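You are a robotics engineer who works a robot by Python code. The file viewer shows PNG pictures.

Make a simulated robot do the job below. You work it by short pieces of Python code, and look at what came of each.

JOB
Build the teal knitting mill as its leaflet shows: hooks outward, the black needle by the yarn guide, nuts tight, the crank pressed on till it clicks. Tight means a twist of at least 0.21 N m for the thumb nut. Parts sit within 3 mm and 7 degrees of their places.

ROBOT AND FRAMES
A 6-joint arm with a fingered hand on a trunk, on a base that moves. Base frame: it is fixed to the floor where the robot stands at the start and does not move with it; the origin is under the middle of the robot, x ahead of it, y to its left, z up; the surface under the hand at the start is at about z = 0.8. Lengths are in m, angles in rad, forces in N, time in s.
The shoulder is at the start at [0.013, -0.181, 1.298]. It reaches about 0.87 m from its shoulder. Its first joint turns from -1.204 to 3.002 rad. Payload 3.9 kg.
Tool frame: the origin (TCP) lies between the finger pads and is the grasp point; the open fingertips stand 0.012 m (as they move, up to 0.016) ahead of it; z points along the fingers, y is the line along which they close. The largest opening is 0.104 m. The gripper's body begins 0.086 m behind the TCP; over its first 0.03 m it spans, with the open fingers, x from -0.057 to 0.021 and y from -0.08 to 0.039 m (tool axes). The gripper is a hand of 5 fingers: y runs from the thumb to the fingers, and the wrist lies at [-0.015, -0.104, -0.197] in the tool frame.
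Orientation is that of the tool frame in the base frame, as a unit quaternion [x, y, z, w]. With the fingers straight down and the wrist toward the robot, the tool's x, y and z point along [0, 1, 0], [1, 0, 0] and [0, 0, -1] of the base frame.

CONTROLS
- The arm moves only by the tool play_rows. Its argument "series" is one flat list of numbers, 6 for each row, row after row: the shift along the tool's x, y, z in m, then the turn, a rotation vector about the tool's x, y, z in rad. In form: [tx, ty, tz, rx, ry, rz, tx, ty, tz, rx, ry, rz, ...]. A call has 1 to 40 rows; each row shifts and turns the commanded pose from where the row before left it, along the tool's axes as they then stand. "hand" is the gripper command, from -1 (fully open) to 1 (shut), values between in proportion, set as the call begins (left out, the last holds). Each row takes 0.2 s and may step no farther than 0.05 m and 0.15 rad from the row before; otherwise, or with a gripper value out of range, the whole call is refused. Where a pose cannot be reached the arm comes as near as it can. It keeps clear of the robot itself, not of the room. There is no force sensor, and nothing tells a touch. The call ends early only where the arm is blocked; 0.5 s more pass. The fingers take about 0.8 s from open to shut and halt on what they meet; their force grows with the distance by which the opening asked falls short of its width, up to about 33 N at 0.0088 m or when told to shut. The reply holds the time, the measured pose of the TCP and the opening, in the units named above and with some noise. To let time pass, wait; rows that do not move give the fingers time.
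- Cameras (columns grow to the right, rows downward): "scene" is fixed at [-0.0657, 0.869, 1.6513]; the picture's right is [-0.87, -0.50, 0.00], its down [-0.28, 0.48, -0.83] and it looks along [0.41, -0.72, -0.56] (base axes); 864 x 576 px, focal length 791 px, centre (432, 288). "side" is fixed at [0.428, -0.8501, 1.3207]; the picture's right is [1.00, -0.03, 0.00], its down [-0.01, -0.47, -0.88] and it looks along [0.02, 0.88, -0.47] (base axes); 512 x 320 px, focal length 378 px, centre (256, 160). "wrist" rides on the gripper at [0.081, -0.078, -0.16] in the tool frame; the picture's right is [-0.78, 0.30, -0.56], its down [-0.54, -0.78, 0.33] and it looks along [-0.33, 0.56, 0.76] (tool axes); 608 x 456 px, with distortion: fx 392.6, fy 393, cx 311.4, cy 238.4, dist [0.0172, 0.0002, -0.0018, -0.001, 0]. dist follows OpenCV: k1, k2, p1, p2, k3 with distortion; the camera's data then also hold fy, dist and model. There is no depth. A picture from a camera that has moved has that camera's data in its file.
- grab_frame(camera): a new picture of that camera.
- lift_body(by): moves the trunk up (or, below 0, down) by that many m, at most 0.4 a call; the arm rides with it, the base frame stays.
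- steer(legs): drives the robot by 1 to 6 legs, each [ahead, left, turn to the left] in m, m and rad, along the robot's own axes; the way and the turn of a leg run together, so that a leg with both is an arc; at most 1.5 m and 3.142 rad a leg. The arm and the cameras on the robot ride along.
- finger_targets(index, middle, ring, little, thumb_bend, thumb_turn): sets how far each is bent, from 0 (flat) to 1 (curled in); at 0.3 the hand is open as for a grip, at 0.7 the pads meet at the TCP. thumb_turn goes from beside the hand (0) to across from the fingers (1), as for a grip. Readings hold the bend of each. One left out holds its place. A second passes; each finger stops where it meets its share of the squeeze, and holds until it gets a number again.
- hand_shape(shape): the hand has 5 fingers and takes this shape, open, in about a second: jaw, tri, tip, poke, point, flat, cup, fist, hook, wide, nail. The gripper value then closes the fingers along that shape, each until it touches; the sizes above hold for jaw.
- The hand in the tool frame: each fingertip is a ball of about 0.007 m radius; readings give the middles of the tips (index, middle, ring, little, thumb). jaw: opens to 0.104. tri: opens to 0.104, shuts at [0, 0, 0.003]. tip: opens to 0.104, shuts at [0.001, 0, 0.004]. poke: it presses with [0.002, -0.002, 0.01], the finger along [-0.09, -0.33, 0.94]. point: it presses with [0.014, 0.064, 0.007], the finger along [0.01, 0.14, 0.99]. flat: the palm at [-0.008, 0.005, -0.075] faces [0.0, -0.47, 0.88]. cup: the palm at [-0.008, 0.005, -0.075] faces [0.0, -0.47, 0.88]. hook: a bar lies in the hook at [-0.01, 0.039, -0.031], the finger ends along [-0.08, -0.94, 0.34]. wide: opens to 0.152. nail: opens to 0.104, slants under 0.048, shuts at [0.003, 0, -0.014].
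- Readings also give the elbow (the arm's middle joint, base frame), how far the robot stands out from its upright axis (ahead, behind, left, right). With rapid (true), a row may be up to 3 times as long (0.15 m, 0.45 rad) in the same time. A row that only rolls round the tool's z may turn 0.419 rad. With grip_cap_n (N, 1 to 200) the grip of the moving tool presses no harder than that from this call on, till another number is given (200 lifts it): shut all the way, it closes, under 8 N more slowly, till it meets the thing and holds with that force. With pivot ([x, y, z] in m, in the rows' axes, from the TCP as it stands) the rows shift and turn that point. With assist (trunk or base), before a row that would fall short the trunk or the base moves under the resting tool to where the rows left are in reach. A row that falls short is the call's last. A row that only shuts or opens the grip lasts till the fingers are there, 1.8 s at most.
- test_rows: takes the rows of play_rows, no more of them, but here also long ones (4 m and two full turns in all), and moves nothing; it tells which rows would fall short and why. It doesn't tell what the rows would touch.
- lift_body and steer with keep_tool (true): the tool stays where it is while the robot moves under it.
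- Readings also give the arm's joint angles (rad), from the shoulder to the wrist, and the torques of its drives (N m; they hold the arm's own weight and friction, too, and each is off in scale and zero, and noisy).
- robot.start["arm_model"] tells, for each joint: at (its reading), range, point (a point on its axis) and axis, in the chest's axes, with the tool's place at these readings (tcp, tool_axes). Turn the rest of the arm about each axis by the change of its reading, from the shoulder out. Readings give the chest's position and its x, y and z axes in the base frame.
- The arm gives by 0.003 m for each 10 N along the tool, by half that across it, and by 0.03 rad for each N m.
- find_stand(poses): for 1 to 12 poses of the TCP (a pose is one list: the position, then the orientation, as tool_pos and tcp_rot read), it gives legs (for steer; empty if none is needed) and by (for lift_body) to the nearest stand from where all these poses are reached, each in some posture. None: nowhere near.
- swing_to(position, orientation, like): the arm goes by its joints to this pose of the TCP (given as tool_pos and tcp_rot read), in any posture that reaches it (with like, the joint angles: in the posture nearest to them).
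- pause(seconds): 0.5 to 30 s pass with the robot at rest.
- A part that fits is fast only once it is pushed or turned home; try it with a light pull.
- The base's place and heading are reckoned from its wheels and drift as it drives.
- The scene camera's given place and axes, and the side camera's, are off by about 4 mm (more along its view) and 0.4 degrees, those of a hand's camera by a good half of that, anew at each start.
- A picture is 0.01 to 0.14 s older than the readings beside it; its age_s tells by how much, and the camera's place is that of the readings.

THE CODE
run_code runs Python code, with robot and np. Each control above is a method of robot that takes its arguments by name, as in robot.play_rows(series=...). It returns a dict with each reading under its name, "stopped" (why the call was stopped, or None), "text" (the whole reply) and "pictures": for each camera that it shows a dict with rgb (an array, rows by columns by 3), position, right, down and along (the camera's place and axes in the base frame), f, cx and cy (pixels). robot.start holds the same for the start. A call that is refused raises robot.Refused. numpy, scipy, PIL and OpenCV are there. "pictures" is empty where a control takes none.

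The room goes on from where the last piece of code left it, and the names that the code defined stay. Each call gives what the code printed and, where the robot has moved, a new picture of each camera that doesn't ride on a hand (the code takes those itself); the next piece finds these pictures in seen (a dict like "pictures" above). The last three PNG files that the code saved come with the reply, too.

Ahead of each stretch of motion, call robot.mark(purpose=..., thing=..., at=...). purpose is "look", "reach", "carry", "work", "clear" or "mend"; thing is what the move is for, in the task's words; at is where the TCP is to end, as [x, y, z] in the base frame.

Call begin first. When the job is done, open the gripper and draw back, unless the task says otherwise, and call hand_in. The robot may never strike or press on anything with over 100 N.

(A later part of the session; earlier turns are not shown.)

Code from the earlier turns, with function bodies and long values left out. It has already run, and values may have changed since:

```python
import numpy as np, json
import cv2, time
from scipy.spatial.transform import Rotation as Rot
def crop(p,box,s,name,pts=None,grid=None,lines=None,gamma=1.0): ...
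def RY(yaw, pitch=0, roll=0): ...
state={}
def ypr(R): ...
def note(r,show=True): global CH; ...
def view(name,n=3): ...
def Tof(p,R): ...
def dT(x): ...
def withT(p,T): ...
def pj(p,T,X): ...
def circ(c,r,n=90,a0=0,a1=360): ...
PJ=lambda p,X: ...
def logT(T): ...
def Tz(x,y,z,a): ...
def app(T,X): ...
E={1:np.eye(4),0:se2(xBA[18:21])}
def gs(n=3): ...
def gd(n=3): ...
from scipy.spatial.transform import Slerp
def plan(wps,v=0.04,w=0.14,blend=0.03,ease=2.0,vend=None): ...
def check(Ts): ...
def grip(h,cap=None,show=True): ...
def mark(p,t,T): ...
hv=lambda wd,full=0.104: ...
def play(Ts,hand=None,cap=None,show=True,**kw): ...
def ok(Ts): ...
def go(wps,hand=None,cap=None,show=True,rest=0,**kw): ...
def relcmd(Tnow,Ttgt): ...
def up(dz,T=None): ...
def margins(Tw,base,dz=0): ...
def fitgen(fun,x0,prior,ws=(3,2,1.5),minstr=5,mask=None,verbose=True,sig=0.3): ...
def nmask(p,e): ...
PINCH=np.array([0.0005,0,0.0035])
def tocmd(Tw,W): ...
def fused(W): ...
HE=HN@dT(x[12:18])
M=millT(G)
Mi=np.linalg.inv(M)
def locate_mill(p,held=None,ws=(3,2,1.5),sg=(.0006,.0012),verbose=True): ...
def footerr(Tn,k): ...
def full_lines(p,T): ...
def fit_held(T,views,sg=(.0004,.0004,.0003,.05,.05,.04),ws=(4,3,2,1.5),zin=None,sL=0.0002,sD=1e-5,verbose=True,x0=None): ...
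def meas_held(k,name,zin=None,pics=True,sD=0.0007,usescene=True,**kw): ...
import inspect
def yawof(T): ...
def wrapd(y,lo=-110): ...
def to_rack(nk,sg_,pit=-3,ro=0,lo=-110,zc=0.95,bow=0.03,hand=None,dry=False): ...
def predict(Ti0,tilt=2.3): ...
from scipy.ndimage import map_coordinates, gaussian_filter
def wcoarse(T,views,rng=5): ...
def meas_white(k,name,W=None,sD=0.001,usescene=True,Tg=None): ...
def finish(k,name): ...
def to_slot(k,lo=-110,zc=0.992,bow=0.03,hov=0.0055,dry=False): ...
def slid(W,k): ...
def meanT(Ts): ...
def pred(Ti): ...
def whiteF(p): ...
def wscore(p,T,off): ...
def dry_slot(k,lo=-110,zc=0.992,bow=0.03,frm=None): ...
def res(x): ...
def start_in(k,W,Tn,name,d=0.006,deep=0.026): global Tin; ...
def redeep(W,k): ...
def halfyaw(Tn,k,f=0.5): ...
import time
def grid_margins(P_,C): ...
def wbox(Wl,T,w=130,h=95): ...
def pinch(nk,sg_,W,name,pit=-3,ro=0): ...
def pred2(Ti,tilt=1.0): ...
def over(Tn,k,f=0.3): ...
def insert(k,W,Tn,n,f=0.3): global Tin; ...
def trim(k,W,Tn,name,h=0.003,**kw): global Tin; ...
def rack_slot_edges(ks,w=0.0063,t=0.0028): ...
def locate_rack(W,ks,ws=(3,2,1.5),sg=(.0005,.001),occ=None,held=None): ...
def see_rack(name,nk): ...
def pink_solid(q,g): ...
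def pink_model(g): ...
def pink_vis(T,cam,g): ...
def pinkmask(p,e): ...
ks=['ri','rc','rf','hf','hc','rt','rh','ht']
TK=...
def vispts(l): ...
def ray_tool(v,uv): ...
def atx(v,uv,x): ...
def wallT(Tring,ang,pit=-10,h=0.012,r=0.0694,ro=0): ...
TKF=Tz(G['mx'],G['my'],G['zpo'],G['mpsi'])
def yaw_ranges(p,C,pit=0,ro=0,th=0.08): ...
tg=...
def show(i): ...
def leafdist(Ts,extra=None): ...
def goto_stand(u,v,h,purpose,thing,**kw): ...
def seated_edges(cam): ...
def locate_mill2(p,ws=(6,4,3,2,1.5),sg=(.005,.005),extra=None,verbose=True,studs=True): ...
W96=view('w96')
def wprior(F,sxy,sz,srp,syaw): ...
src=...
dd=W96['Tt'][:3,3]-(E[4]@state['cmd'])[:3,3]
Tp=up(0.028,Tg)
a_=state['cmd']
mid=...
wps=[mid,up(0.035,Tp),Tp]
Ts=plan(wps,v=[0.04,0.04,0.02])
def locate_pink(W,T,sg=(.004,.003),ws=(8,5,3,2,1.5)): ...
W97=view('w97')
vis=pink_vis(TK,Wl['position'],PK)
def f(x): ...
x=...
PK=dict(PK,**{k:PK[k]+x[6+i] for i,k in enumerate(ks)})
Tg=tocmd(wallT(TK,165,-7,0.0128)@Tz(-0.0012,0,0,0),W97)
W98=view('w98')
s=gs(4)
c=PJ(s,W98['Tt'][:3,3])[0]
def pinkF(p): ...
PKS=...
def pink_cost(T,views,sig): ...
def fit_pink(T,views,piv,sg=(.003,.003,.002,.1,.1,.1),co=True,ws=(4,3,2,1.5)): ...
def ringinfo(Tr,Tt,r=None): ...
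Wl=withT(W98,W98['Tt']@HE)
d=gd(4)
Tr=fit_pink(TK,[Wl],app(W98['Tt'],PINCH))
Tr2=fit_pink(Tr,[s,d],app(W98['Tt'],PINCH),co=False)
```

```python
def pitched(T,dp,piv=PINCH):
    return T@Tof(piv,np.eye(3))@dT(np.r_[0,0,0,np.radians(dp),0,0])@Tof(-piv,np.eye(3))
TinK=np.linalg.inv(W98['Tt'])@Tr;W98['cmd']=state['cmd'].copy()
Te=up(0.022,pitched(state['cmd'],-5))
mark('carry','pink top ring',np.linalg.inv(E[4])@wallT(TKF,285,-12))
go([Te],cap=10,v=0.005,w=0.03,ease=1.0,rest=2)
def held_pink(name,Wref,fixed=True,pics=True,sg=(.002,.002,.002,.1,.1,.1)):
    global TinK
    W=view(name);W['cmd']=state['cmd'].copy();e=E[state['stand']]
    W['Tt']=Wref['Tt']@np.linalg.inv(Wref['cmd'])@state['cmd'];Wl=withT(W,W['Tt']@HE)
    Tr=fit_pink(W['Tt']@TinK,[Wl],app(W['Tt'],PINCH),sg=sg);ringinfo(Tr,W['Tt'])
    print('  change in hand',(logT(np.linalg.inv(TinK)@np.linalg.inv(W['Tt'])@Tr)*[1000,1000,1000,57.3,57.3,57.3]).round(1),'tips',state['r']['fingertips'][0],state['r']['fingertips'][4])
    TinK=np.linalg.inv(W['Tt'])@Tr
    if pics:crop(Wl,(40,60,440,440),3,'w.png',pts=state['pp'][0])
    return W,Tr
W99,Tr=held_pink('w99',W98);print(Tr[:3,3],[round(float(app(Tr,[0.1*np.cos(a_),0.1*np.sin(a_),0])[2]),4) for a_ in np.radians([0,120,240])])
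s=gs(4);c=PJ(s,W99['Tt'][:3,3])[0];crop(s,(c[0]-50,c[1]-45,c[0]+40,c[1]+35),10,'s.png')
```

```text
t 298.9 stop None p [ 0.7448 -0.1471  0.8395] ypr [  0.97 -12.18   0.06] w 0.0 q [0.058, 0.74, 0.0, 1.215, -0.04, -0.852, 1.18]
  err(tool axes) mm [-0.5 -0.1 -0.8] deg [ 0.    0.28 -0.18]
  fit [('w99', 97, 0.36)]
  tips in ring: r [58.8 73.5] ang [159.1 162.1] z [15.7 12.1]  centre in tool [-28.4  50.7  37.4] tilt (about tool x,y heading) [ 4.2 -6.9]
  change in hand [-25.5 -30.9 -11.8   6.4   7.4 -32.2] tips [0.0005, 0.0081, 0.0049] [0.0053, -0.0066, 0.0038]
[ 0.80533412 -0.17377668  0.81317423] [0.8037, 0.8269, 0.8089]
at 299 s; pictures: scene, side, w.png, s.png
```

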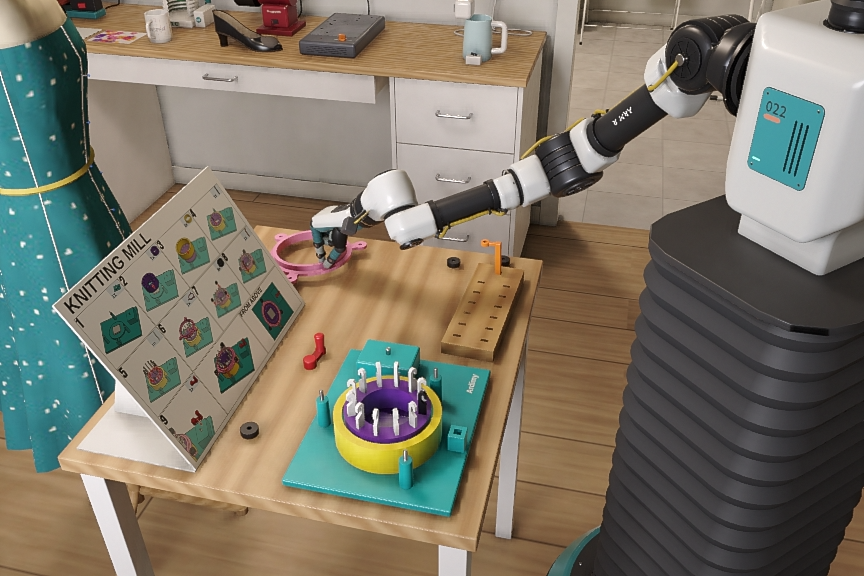

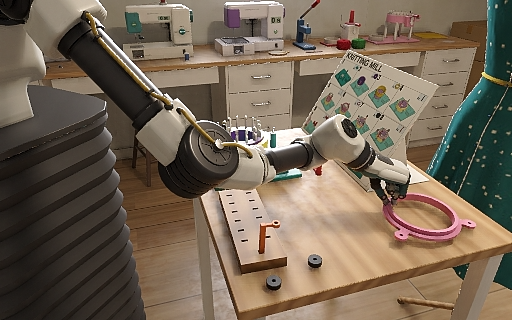

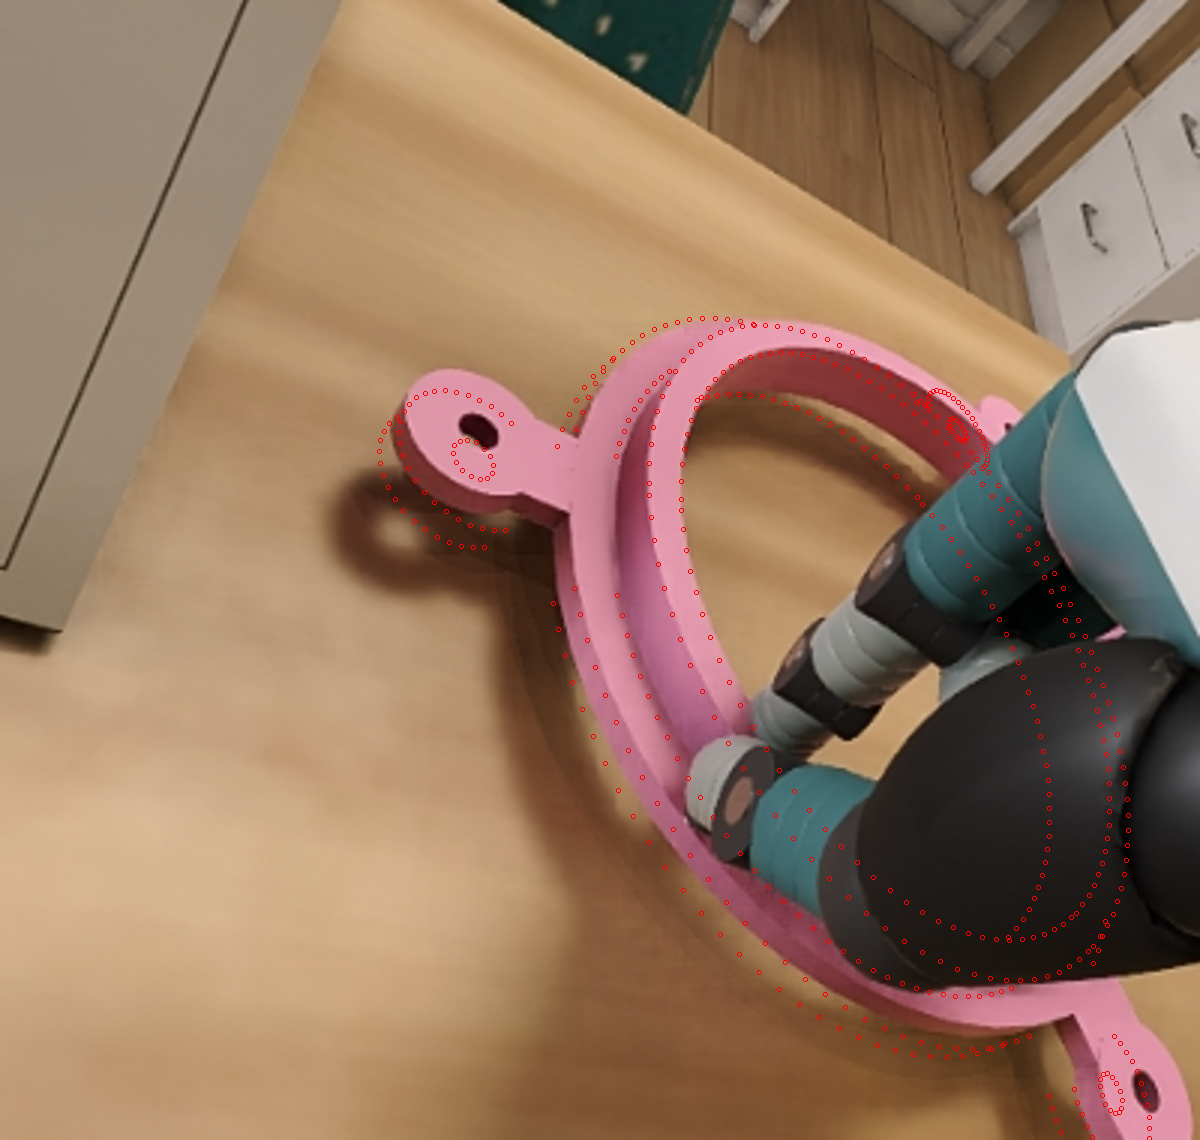

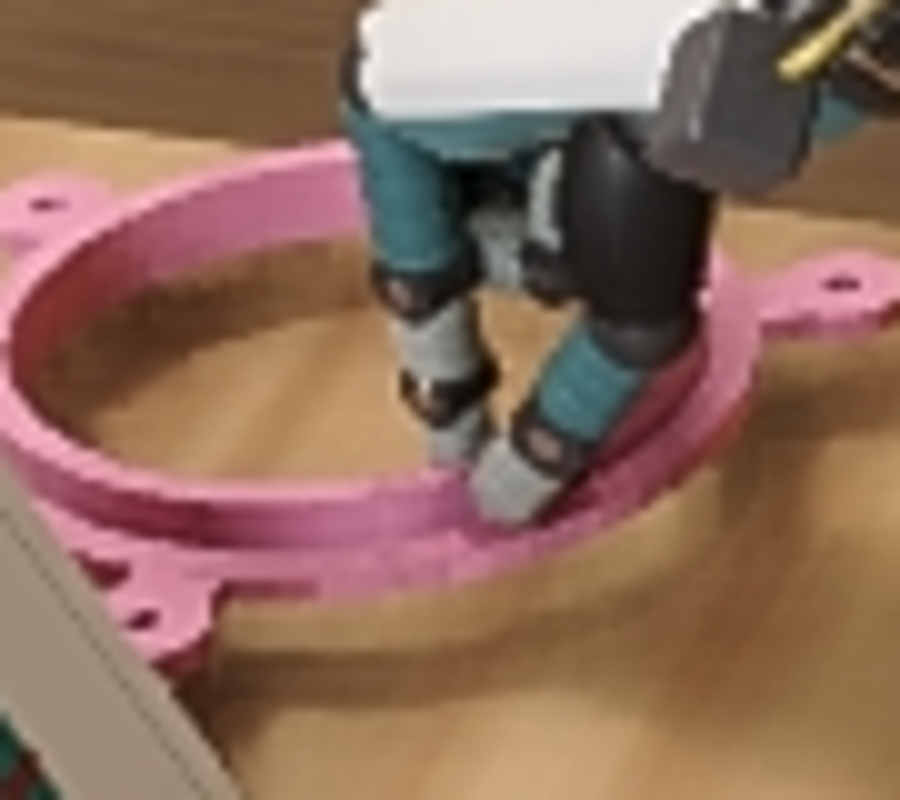

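```python
d=gd(4);Wl=withT(W99,W99['Tt']@HE);pv=app(W99['Tt'],PINCH)
Tr2=fit_pink(Tr,[d,s],pv,sg=(.005,.005,.004,.1,.1,.1));ringinfo(Tr2,W99['Tt'])
Tr=fit_pink(Tr2,[Wl],pv,co=False,ws=(8,6,4,3,2,1.5),sg=(.003,.003,.002,.1,.1,.1));ringinfo(Tr,W99['Tt']);TinK=np.linalg.inv(W99['Tt'])@Tr
print(app(Mi,Tr[:3,3]),np.degrees(np.arctan2(Tr[1,0],Tr[0,0])),[round(float(app(Tr,[0.11*np.cos(a_),0.11*np.sin(a_),0])[2]),4) for a_ in np.radians([0,120,240])])
crop(Wl,(40,60,440,456),3,'w.png',pts=state['pp'][0])
def wallT2(Tring,ang,pit=-3,h=0.0128,r=0.0694,ro=0):
    p=app(Tring,[r*np.cos(np.radians(ang)),r*np.sin(np.radians(ang)),h]);R=RY(np.degrees(np.arctan2(Tring[1,0],Tring[0,0]))+ang,pit,ro);return Tof(p-R@np.array([0,0,0.004]),R)
base=np.array([state['r']['robot x, y, heading']])
for yk in(-15,-30,-45):
    c=app(M,[0.13,-0.38,0.801]);Tk=Tz(c[0],c[1],0.801,np.radians(yk));P_=np.array([wallT2(Tk,75),up(0.12,wallT2(Tk,75,8))])
    print(yk,margins(P_,np.repeat(base,2,0))[0].round(2),leafdist([np.linalg.inv(E[4])@P_[0]]))
for a_ in(45,75,105,165,195,315):
    P_=np.array([wallT2(TKF,a_,0),wallT2(TKF,a_,10),up(0.06,wallT2(TKF,a_,10))]);print(a_,margins(P_,np.repeat(base,3,0))[0].round(2))
```

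```text
fit [('side', 277, 0.24), ('scene', 255, 0.29)]
  tips in ring: r [61.9 76.9] ang [164.5 167. ] z [18.9 16.6]  centre in tool [-32.   55.1  35.3] tilt (about tool x,y heading) [1.7 0.9]
  fit [('w99', 247, 0.09)]
  tips in ring: r [61.9 76.9] ang [165.4 167.9] z [15.3 12.5]  centre in tool [-31.5  55.3  33.5] tilt (about tool x,y heading) [ 2.8 -0.5]
[ 0.28977585 -0.44097569  0.81799803] -15.688918538443472 [0.8125, 0.8203, 0.8212]
-15 [0.41 0.69] 0.057
-30 [0.37 0.7 ] 0.053
-45 [0.41 0.7 ] 0.051
45 [0.17 0.21 0.22]
75 [0.23 0.21 0.22]
105 [0.27 0.21 0.22]
165 [-0.09 -0.08 -0.24]
195 [-0.29 -0.26 -0.43]
315 [0.12 0.18 0.11]
at 299 s; pictures: w.png
```

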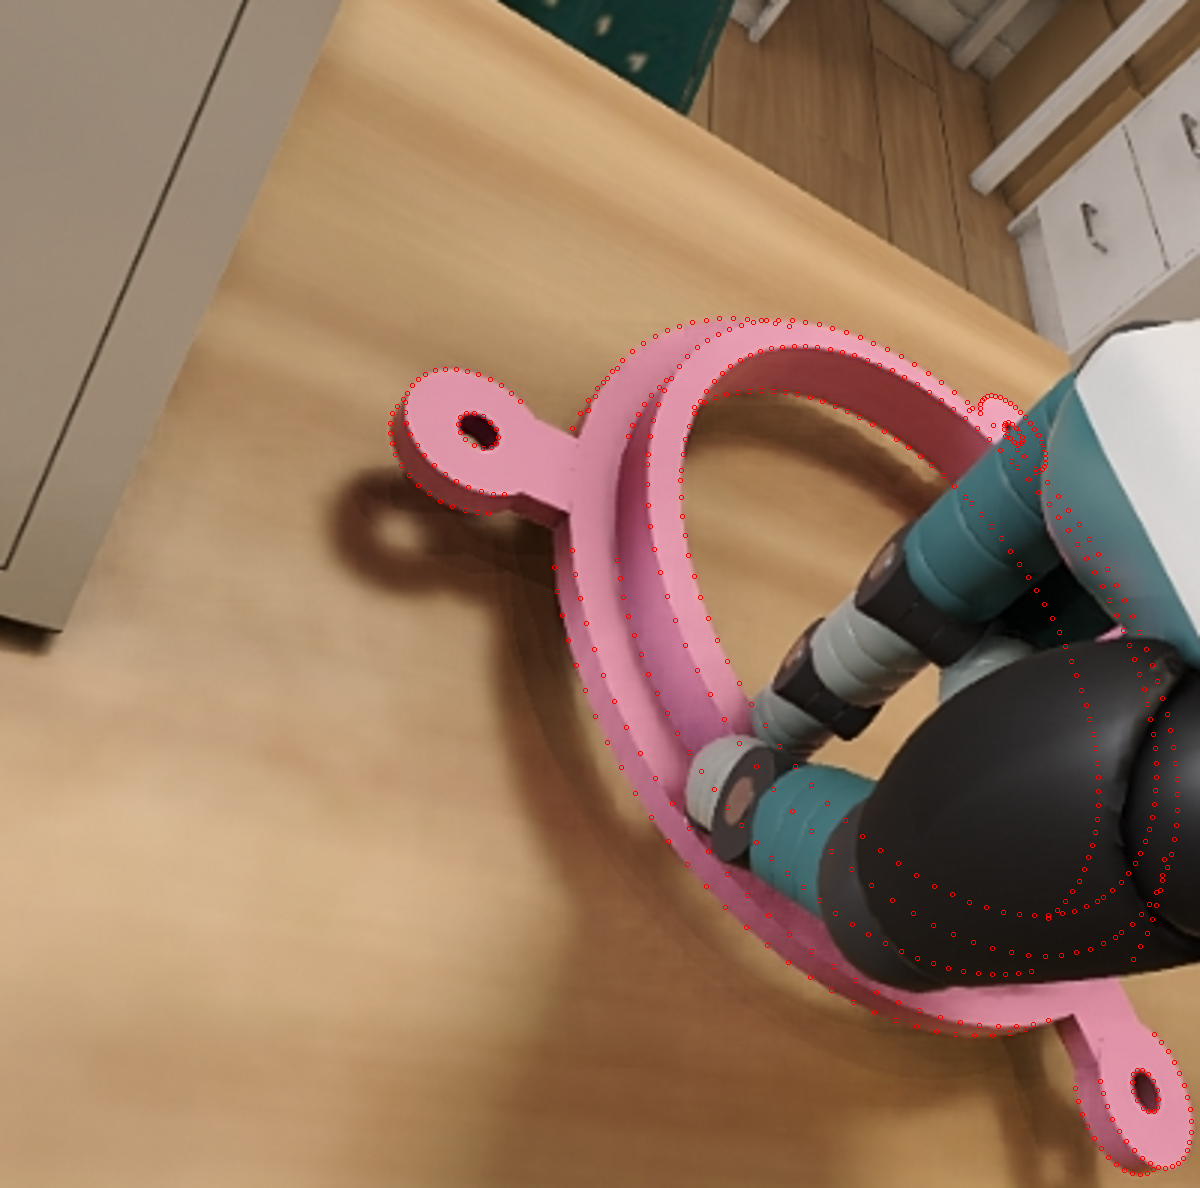

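```python
for kk in(0,120):
    Tf=TKF@Tz(0,0,0,np.radians(kk));Tt_=Tf@np.linalg.inv(TinK);P_=np.array([Tt_,up(0.06,Tt_)])
    print(kk,ypr(Tt_[:3,:3]),app(Mi,Tt_[:3,3]).round(3),margins(P_,np.repeat(base,2,0))[0].round(2))
Tf=TKF@Tz(0,0,0,np.radians(120));Te=np.linalg.inv(E[4])@up(0.056,Tf)@np.linalg.inv(TinK)
def ringpath(Tend,pts,dyaw):
    # pts: (u,v,z of ring centre, fraction of the turn)
    o=[]
    for u,v,z,f_ in pts:
        R=Tz(0,0,0,np.radians(-dyaw*(1-f_)))[:3,:3]@Tend[:3,:3];o.append(np.linalg.inv(E[state['stand']])@Tof(np.r_[app(M,[u,v,0])[:2],z],R)@np.linalg.inv(TinK))
    return o
dyk=135.8+15.7
wps=ringpath(Tf,[(0.14,-0.39,0.835,0.05),(0.12,-0.30,0.925,0.25),(0.07,-0.16,0.93,0.6),(0.02,-0.04,0.928,0.92),(0,0,0.922,1),(0,0,0.864,1)],dyk)
Ts=plan(wps,v=0.03,w=0.08);print(len(Ts),ok(Ts),check(Ts))
RP=app(TinK,circ((0,0,0.003),0.113,24));print(leafdist(Ts,RP),leafdist(Ts[5:],RP))
```

```text
0 [ 32.58 -14.8   -0.56] [-0.068  0.013  0.88 ] [-0.43 -0.49]
120 [152.58 -14.8   -0.56] [ 0.023 -0.066  0.88 ] [0.16 0.09]
41 row 10, 11, 12, 13, 14, 15, 20, 39, 40 (row 10: the arm can't take that pose from this posture; short by 0.005 m and 0.017 rad; another posture of the arm reaches the last pose; with assist the robot looks for a place from which the rows are in reach) (np.float64(0.3621), np.float64(0.0), np.float64(0.5), array([-1.15,  2.56,  0.  ,  1.18,  0.71,  1.19,  0.44]))
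0.014 0.031
at 299 s; pictures: scene, side
```

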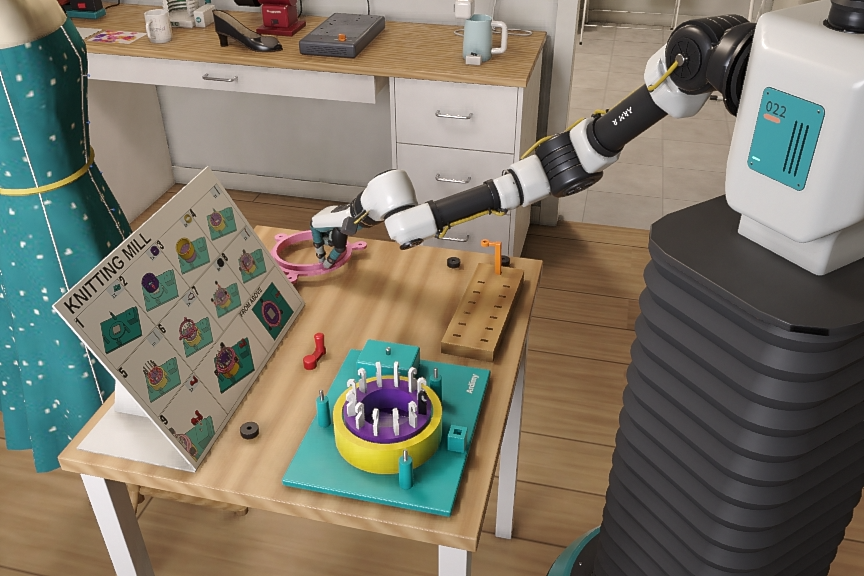

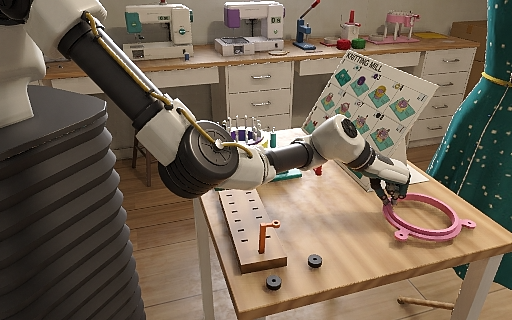

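```python
C=np.array([(dz,u,v,h) for dz in(0,-0.09) for u in(-0.56,-0.61,-0.66) for v in(-0.18,-0.12,-0.06,0.0,0.06,0.12) for h in(5,15,25,35,45)])
t0=time.time();YS=np.arange(-90,170,15)
YR={k:yaw_ranges(p,C) for k,p in tg.items()}
Tt_=TKF@np.linalg.inv(TinK);mr=grid_margins(np.array([Tt_,up(0.06,Tt_),pitched(Tt_,-5)]),C).min(1);print(time.time()-t0)
scr=np.minimum(np.minimum(YR['A'][:,0],YR['B'][:,0]),YR['C'][:,0]);allp=sum((YR[k][:,0]>=2).astype(int) for k in('n1','n2','n3','gd','hub'))
for i in [i for i in np.argsort(-allp*3-np.minimum(scr,10)-0.01*sum(YR[k][:,0] for k in YR)) if mr[i]>0.1][:14]:show(i)
```

```text
15.902726888656616
[ 0.   -0.56  0.12 25.  ] ring 0.22 A[-75,105] B[45,135] C[-60,135] n1[0,0] n2[-60,0] n3[-90,-45] gd[-90,-90] so[15,135] hub[-15,30] sh[-90,120]
[ 0.   -0.61  0.06 35.  ] ring 0.28 A[-60,90] B[0,135] C[-45,150] n1[0,0] n2[-60,0] n3[-90,-60] gd[0,0] so[-45,150] hub[0,0] sh[-90,120]
[-0.09 -0.66  0.06 25.  ] ring 0.25 A[-30,60] B[15,120] C[-45,120] n1[0,0] n2[-45,0] n3[-90,-45] gd[-90,-75] so[-45,120] hub[0,0] sh[-75,90]
[ 0.   -0.66  0.   35.  ] ring 0.19 A[-15,60] B[-60,150] C[-60,135] n1[0,0] n2[-45,15] n3[-90,-30] gd[-90,-75] so[-45,135] hub[0,0] sh[-75,90]
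[ 0.   -0.56  0.06 35.  ] ring 0.18 A[-75,120] B[45,135] C[-45,30] n1[15,45] n2[-90,-30] n3[0,0] gd[0,0] so[15,150] hub[-45,60] sh[-60,135]
[-0.09 -0.66 -0.12 45.  ] ring 0.17 A[-15,90] B[-45,150] C[-15,135] n1[0,0] n2[-90,-75] n3[120,120] gd[165,165] so[-15,135] hub[15,30] sh[-45,135]
[-0.09 -0.61  0.06 25.  ] ring 0.12 A[-45,90] B[45,105] C[-30,120] n1[0,0] n2[-75,30] n3[-90,-75] gd[-90,-90] so[30,120] hub[0,30] sh[-60,120]
[-0.09 -0.66  0.12 25.  ] ring 0.36 A[-30,60] B[-45,120] C[-45,120] n1[0,0] n2[0,0] n3[-60,0] gd[-90,-75] so[-30,120] hub[0,0] sh[-75,75]
[ 0.   -0.66 -0.12 45.  ] ring 0.12 A[0,75] B[-45,135] C[-45,150] n1[0,0] n2[-90,-15] n3[-75,-75] gd[135,165] so[-45,150] hub[0,0] sh[-60,120]
[ 0.   -0.61  0.12 25.  ] ring 0.29 A[-45,75] B[15,135] C[-60,135] n1[0,0] n2[0,0] n3[-75,0] gd[-90,-90] so[0,135] hub[0,0] sh[-90,90]
[-0.09 -0.66  0.   35.  ] ring 0.28 A[-30,75] B[-45,135] C[-30,135] n1[0,0] n2[-75,-30] n3[60,60] gd[105,105] so[-30,135] hub[0,0] sh[-90,105]
[ 0.   -0.61  0.   45.  ] ring 0.30 A[-60,105] B[-45,150] C[-30,30] n1[0,0] n2[-60,-45] n3[0,0] gd[0,0] so[-30,165] hub[-15,45] sh[-60,30]
[-0.09 -0.61  0.12 25.  ] ring 0.19 A[-60,90] B[15,120] C[-30,30] n1[0,0] n2[-45,0] n3[-90,-90] gd[-90,-90] so[-30,135] hub[0,15] sh[-75,105]
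[-0.09 -0.61  0.12 15.  ] ring 0.14 A[-45,75] B[45,105] C[-60,105] n1[0,0] n2[0,0] n3[-75,15] gd[-90,-45] so[15,105] hub[0,0] sh[-90,90]
at 299 s; pictures: none, as the robot has not moved
```

```python
Tk0=Tz(0,0,0,np.radians(-15.7))
wps=ringpath(Tk0,[(0.255,-0.438,0.835,1),(0.215,-0.43,0.845,1)],0)
wps2=ringpath(Tk0,[(0.255,-0.438,0.835,1),(0.215,-0.43,0.845,1),(0.205,-0.425,0.925,1)],0)
RP=app(TinK,circ((0,0,0.003),0.113,24))
Ts=plan(wps2,v=0.015,w=0.04);print(len(Ts),ok(Ts),check(Ts),leafdist(Ts[2:],RP))
go(wps,v=0.015,w=0.04,rest=3)
W100,Tr=held_pink('w100',W99)
```

```text
13 None (np.float64(0.0001), np.float64(0.57), np.float64(0.12), array([-0.58,  1.33,  0.  ,  1.88,  0.14, -1.13,  1.86])) 0.025
t 301.8 stop None p [ 0.6739 -0.1542  0.8637] ypr [  0.98 -14.62  -0.62] w 0.0 q [-0.246, 0.82, 0.0, 1.609, -0.115, -1.042, 1.429]
  err(tool axes) mm [ 0.1  0.7 -0.6] deg [ 0.19 -0.09  0.13]
  fit [('w100', 198, 0.27)]
  tips in ring: r [62.4 75.7] ang [165.4 165.4] z [15.7 12.9]  centre in tool [ 2.6 62.8 36. ] tilt (about tool x,y heading) [0.7 3.7]
  change in hand [-2.2 34.9 -0.8 -4.   0.5 33.4] tips [0.0012, 0.0068, 0.0043] [0.0006, -0.0068, 0.0034]
at 302 s; pictures: scene, side, w.png
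```

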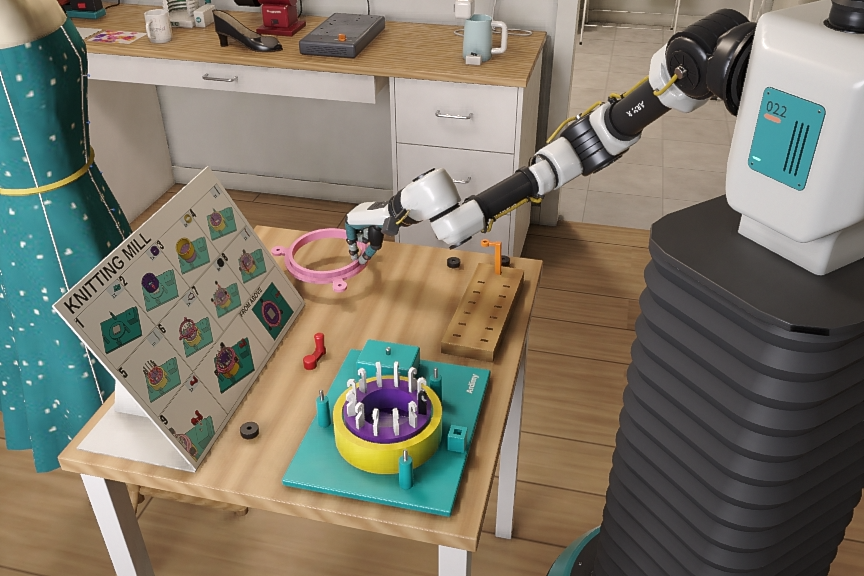

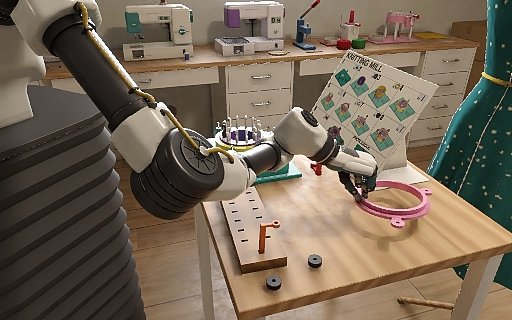

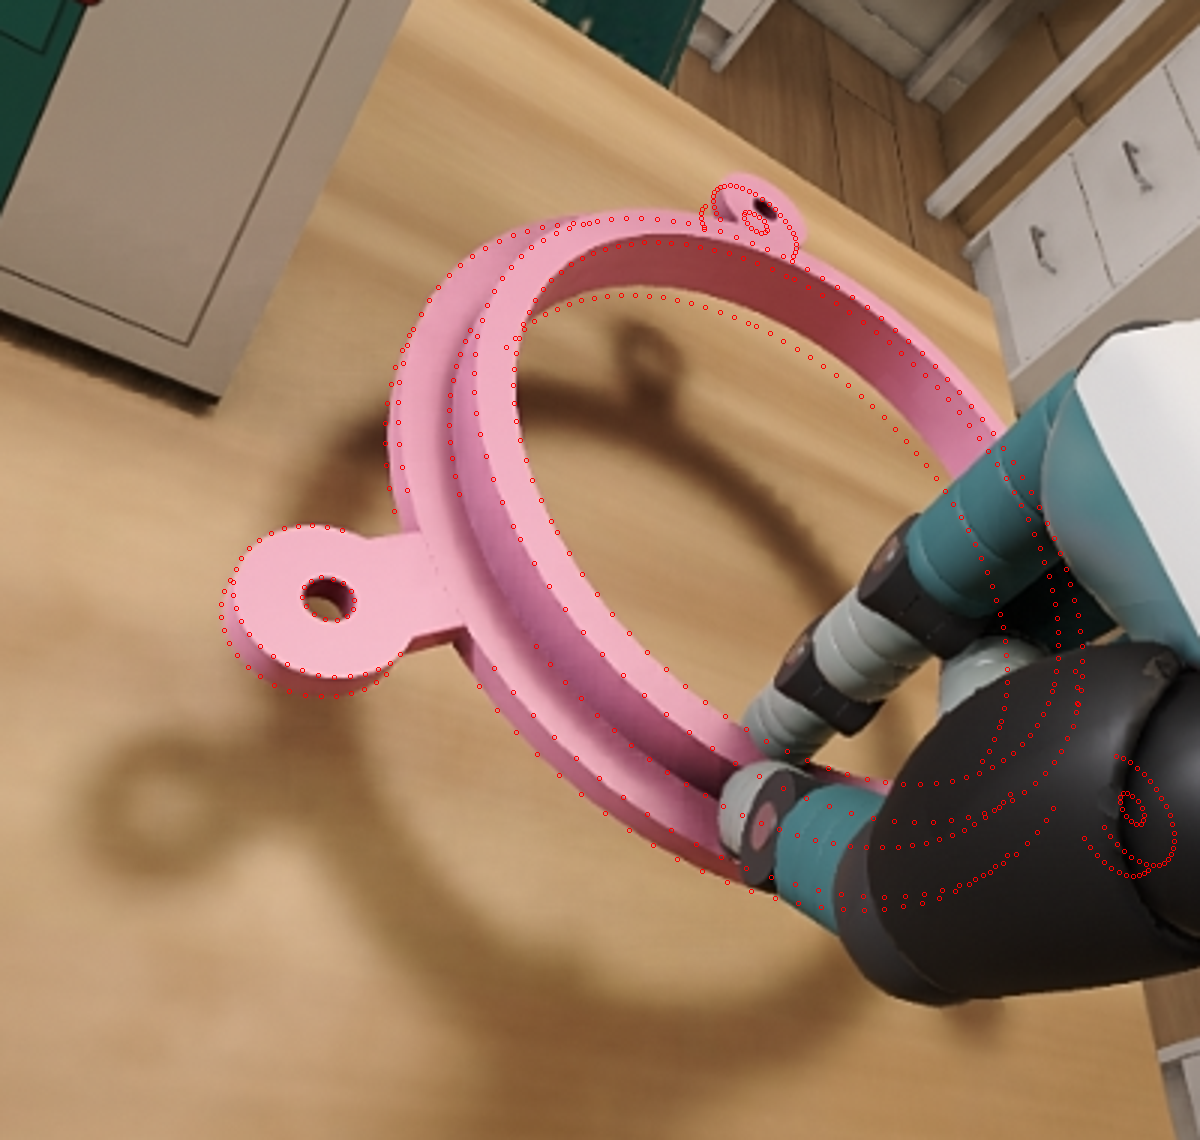

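```python
_fp=fit_pink
def fit_pink2(T,views,piv,sg=(.003,.003,.002,.1,.1,.1)):
    T=_fp(T,views,piv,sg=sg,ws=(6,4));T=_fp(T,views,piv,sg=sg,co=False,ws=(8,6,4,3));return _fp(T,views,piv,sg=sg,co=False,ws=(3,2,1.5))
Wl=withT(W100,W100['Tt']@HE);pv=app(W100['Tt'],PINCH)
Tr=_fp(Tr,[Wl],pv,co=False,ws=(8,6,4,3,2,1.5));ringinfo(Tr,W100['Tt'])
time.sleep(1.0)
W101=view('w101');W101['Tt']=W100['Tt'];W101['cmd']=W100['cmd'];Wl=withT(W101,W101['Tt']@HE)
Trb=fit_pink2(Tr,[Wl],pv);ringinfo(Trb,W101['Tt']);print((logT(np.linalg.inv(Tr)@Trb)*[1000,1000,1000,57.3,57.3,57.3]).round(2),W101.get('age_s'),np.abs(W101['rgb'].astype(float)-W100['rgb']).mean())
crop(Wl,(40,60,440,456),3,'w.png',pts=state['pp'][0]);TinK=np.linalg.inv(W101['Tt'])@Trb
```

```text
fit [('w100', 296, 0.08)]
  tips in ring: r [62.9 76.3] ang [165.5 165.4] z [15.9 13.6]  centre in tool [ 2.7 64.1 34.6] tilt (about tool x,y heading) [-1.1  4.2]
  fit [('w101', 243, 0.39)]
  fit [('w101', 301, 0.08)]
  fit [('w101', 297, 0.08)]
  tips in ring: r [62.9 76.3] ang [165.5 165.4] z [16.  13.6]  centre in tool [ 2.7 64.1 34.6] tilt (about tool x,y heading) [-1.1  4.2]
[ 0.02 -0.   -0.01  0.   -0.01  0.  ] 0.036 3.631313240612496
at 302 s; pictures: w.png
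```

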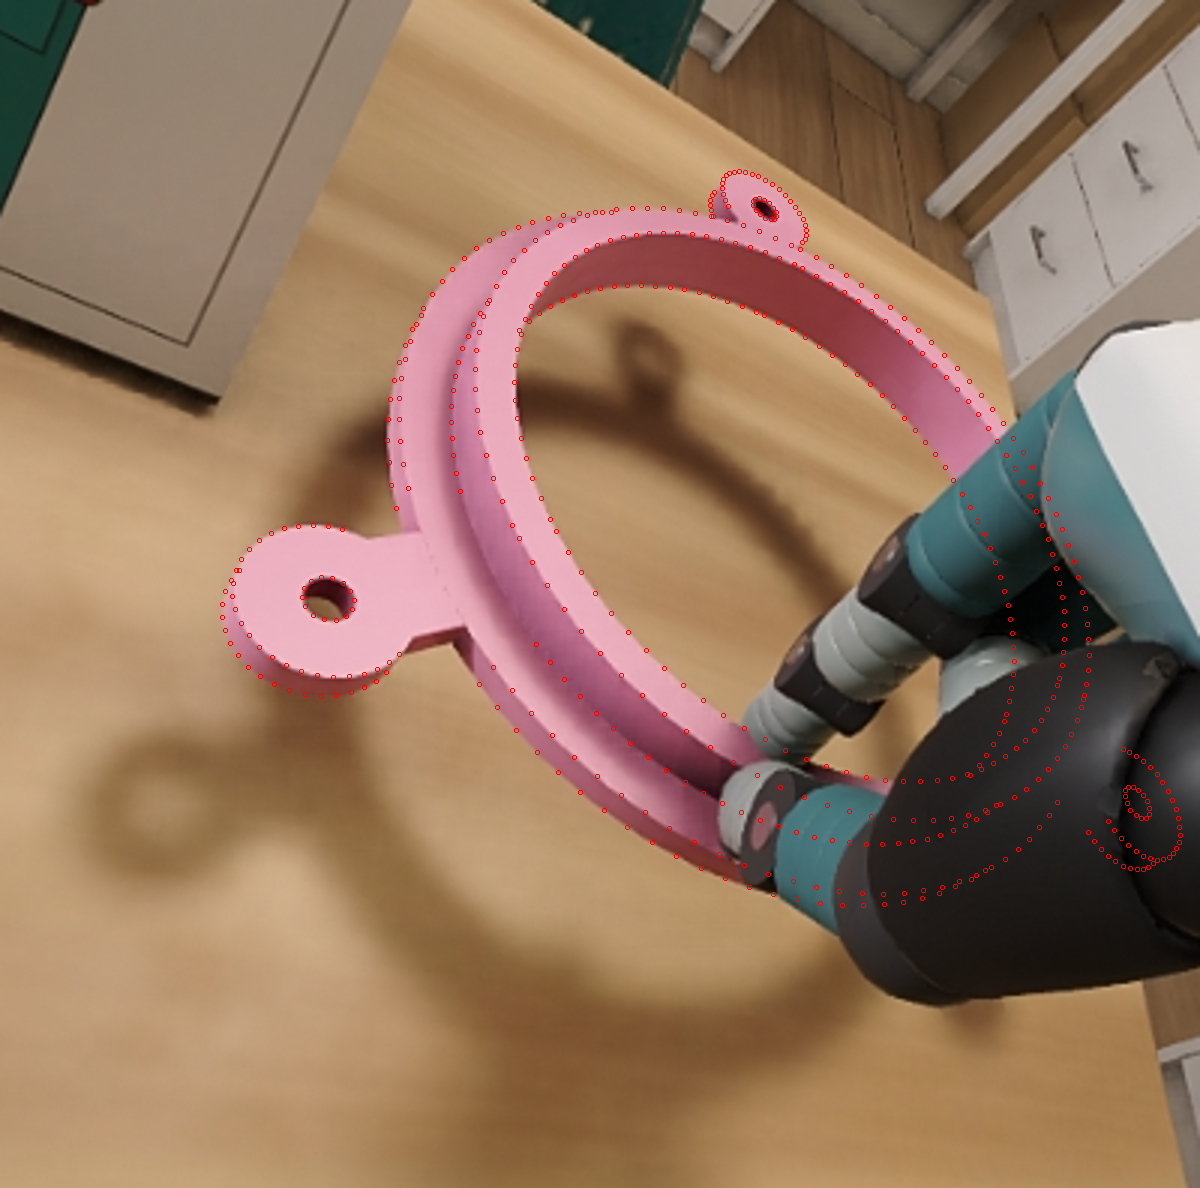

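```python
Tr=Trb;yk=np.degrees(np.arctan2(Tr[1,0],Tr[0,0]));print(app(Mi,Tr[:3,3]),yk)
c=app(M,[0.155,-0.415,0.801]);Tk=Tz(c[0],c[1],0.8012,np.radians(yk))
for a_ in(45,75,315,285):
    P_=np.array([wallT2(Tk,a_),up(0.03,wallT2(Tk,a_)),up(0.12,wallT2(Tk,a_,8))]);print(a_,margins(P_,np.repeat(base,3,0))[0].round(2),leafdist([np.linalg.inv(E[4])@P_[0]]))
Te=relcmd(Tr,Tk);print(ypr(Te[:3,:3]),Te[:3,3])
Tm=up(0.02,Te);Ts=plan([Tm,Te],v=0.015,w=0.03);print(len(Ts),ok(Ts),check(Ts),margins((E[4]@Te)[None],base)[0])
```

```text
[ 0.23700436 -0.39842249  0.84629429] 17.972621828928926
45 [0.45 0.47 0.59] 0.057
75 [0.32 0.4  0.58] 0.051
315 [0.45 0.52 0.32] 0.108
285 [0.39 0.45 0.33] 0.105
[  0.05 -13.64   3.73] [ 0.59942907 -0.19388263  0.81894055]
10 None (np.float64(0.0), np.float64(0.57), np.float64(0.06), array([-0.55,  0.82,  0.  ,  1.72, -0.27, -0.94,  1.76])) [0.58578257]
at 302 s; pictures: scene, side
```

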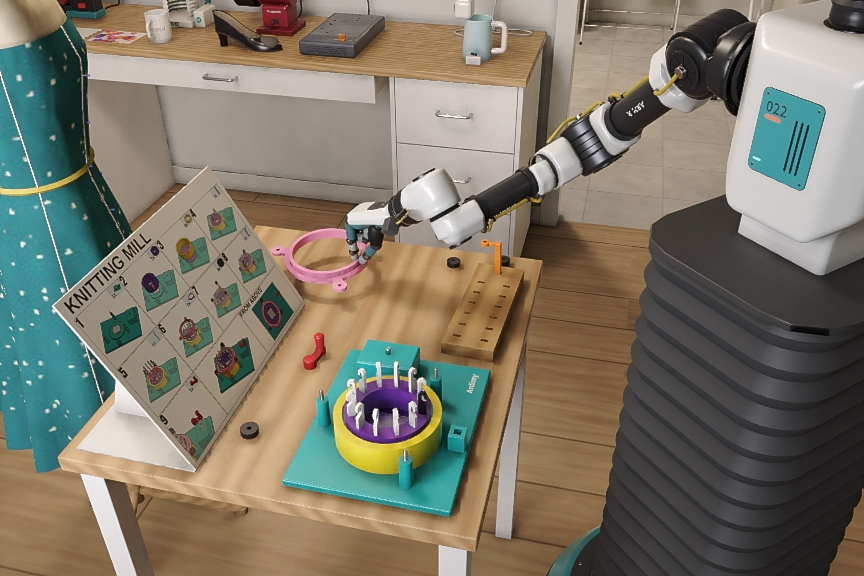

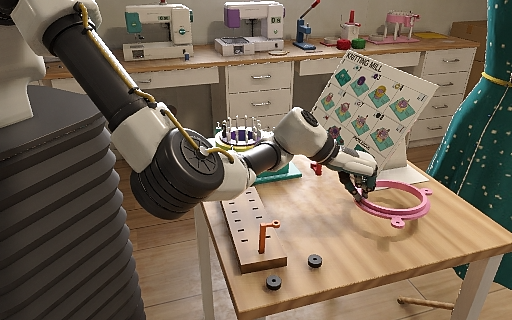

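```python
Te=Tof(Te[:3,3],RY(0.6,-13,1.0));Te[2,3]-=0.0005
mark('mend','pink top ring',Te)
go([up(0.018,Te),Te],v=[0.018,0.007],w=0.03,ease=1.5,show=False)
play([state['cmd']],hv(0.026))
W102=view('w102');W102['cmd']=state['cmd'].copy();W102['Tt']=W101['Tt']@np.linalg.inv(W101['cmd'])@state['cmd'];Wl=withT(W102,W102['Tt']@HE)
s=gs(4);d=gd(4)
Tr=fit_pink2(W102['Tt']@TinK,[Wl],app(W102['Tt'],PINCH));ringinfo(Tr,W102['Tt']);print(app(Mi,Tr[:3,3]),np.degrees(np.arctan2(Tr[1,0],Tr[0,0])))
crop(Wl,(40,60,440,456),3,'w.png',pts=state['pp'][0])
```

```text
t 305.7 stop None p [ 0.6009 -0.1938  0.8184] ypr [  0.45 -13.16   1.09] w 0.0256 q [-0.524, 0.801, 0.0, 1.737, -0.25, -0.998, 1.679]
  err(tool axes) mm [0.1 1.4 0.4] deg [-0.16  0.06  0.15]
  fit [('w102', 262, 0.42)]
  fit [('w102', 317, 0.08)]
  fit [('w102', 320, 0.08)]
  tips in ring: r [48.6 90.1] ang [168.7 165.9] z [18.4  9.9]  centre in tool [ 4.2 64.5 33. ] tilt (about tool x,y heading) [ 0.3 -0. ]
[ 0.15484239 -0.41457681  0.80151821] 18.25347191272548
at 306 s; pictures: scene, side, w.png
```

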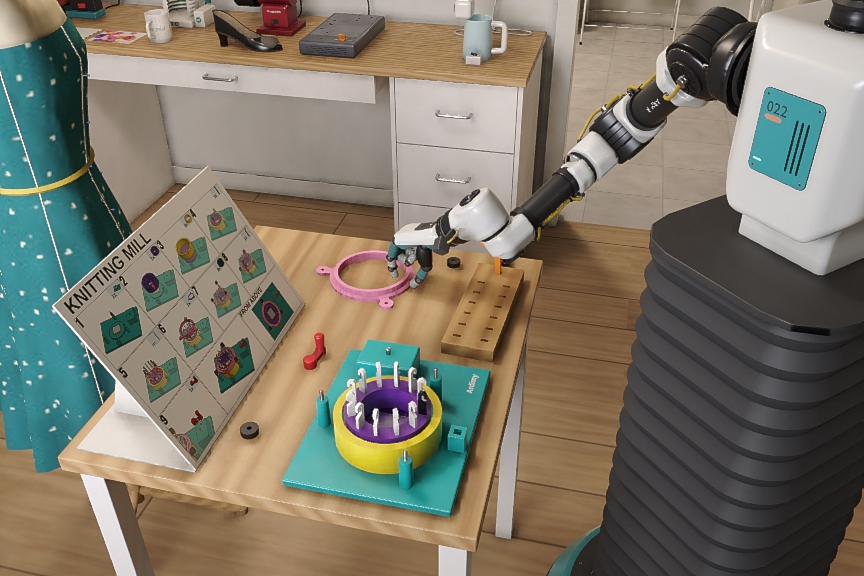

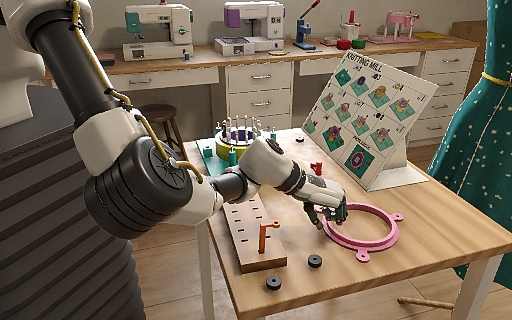

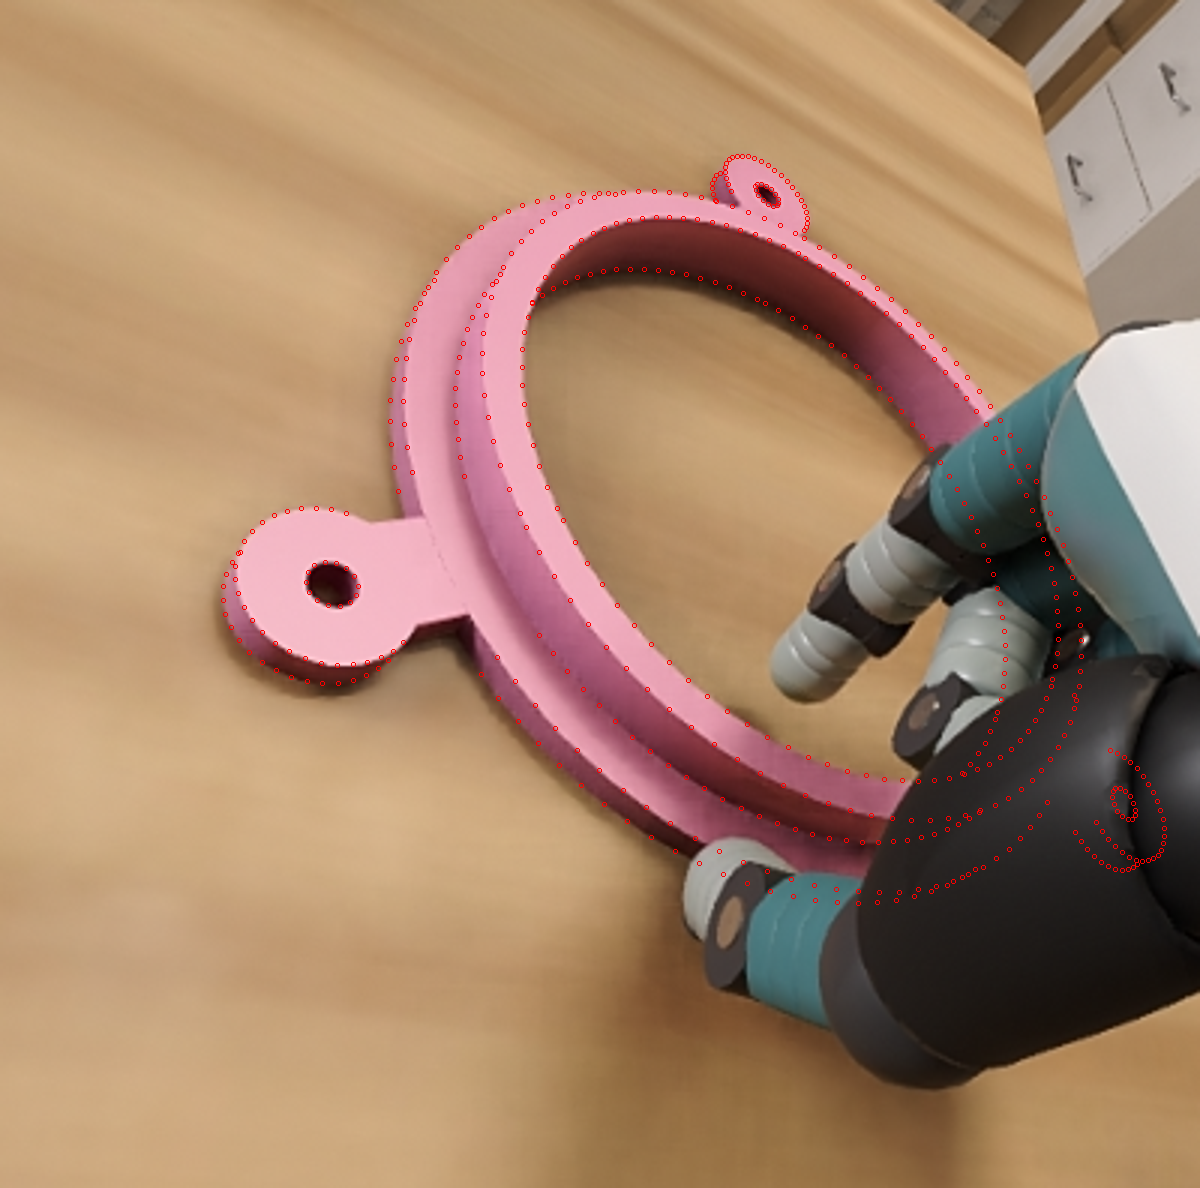

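```python
TK=Tz(Tr[0,3],Tr[1,3],0.8012,np.arctan2(Tr[1,0],Tr[0,0]))
dd=W102['Tt'][:3,3]-(E[4]@state['cmd'])[:3,3];print(dd*1000);TK[:2,3]-=0   # ring is known in the frame of W102
Tg=relcmd(W102['Tt'],wallT2(TK,45,-3));Tp=up(0.026,Tg)
a_=state['cmd'];mid=Tof(np.r_[0.55*a_[:2,3]+0.45*Tp[:2,3],0.862],RY(28,-8,0))
w1=[up(0.028),mid];print(ok(plan(w1+[up(0.012,Tp),Tp],v=0.03)),leafdist([Tp,Tg]))
mark('mend','pink top ring',Tg)
go(w1,v=[0.02,0.035],show=False)
note(robot.hand_shape(shape='tri'),False)
go([up(0.012,Tp),Tp],hand=hv(0.026),cap=15,v=[0.025,0.015],rest=2)
print(state['r']['fingertips'])
W103=view('w103');W103['cmd']=state['cmd'].copy();Wl=locate_pink(W103,TK);crop(Wl,(0,0,608,456),2,'w.png',pts=Wl['pts'])
q=app(np.linalg.inv(TK@Tz(0,0,0,np.radians(45))),app(W103['Tt'],np.array(state['r']['fingertips'])));print((q*1000).round(1))
```

```text
[4.39619041 1.48336207 0.82571438]
None 0.061
t 311.4 stop None p [ 0.705  -0.1289  0.8443] ypr [ 6.329e+01 -3.060e+00  2.000e-02] w 0.0257 q [0.026, 1.018, 0.0, 1.215, 1.374, -0.761, -0.527]
  err(tool axes) mm [-0.5  0.7 -0.3] deg [ 0.13  0.24 -0.18]
[[0.0083, 0.0204, 0.004], [-0.0094, 0.0206, 0.0043], [-0.025, -0.0068, -0.0551], [-0.0368, -0.0078, -0.0614], [-0.0002, -0.0202, 0.003]]
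  pink locate [('w103', 141, 0.13)] [-1.8  3.1  0.9 -0.3  1.  -6.3]
[[ 89.    5.1  39.3]
 [ 89.3 -12.6  39. ]
 [ 58.8 -28.4  96.8]
 [ 57.5 -40.2 103. ]
 [ 48.4  -3.6  38. ]]
at 311 s; pictures: scene, side, w.png
```

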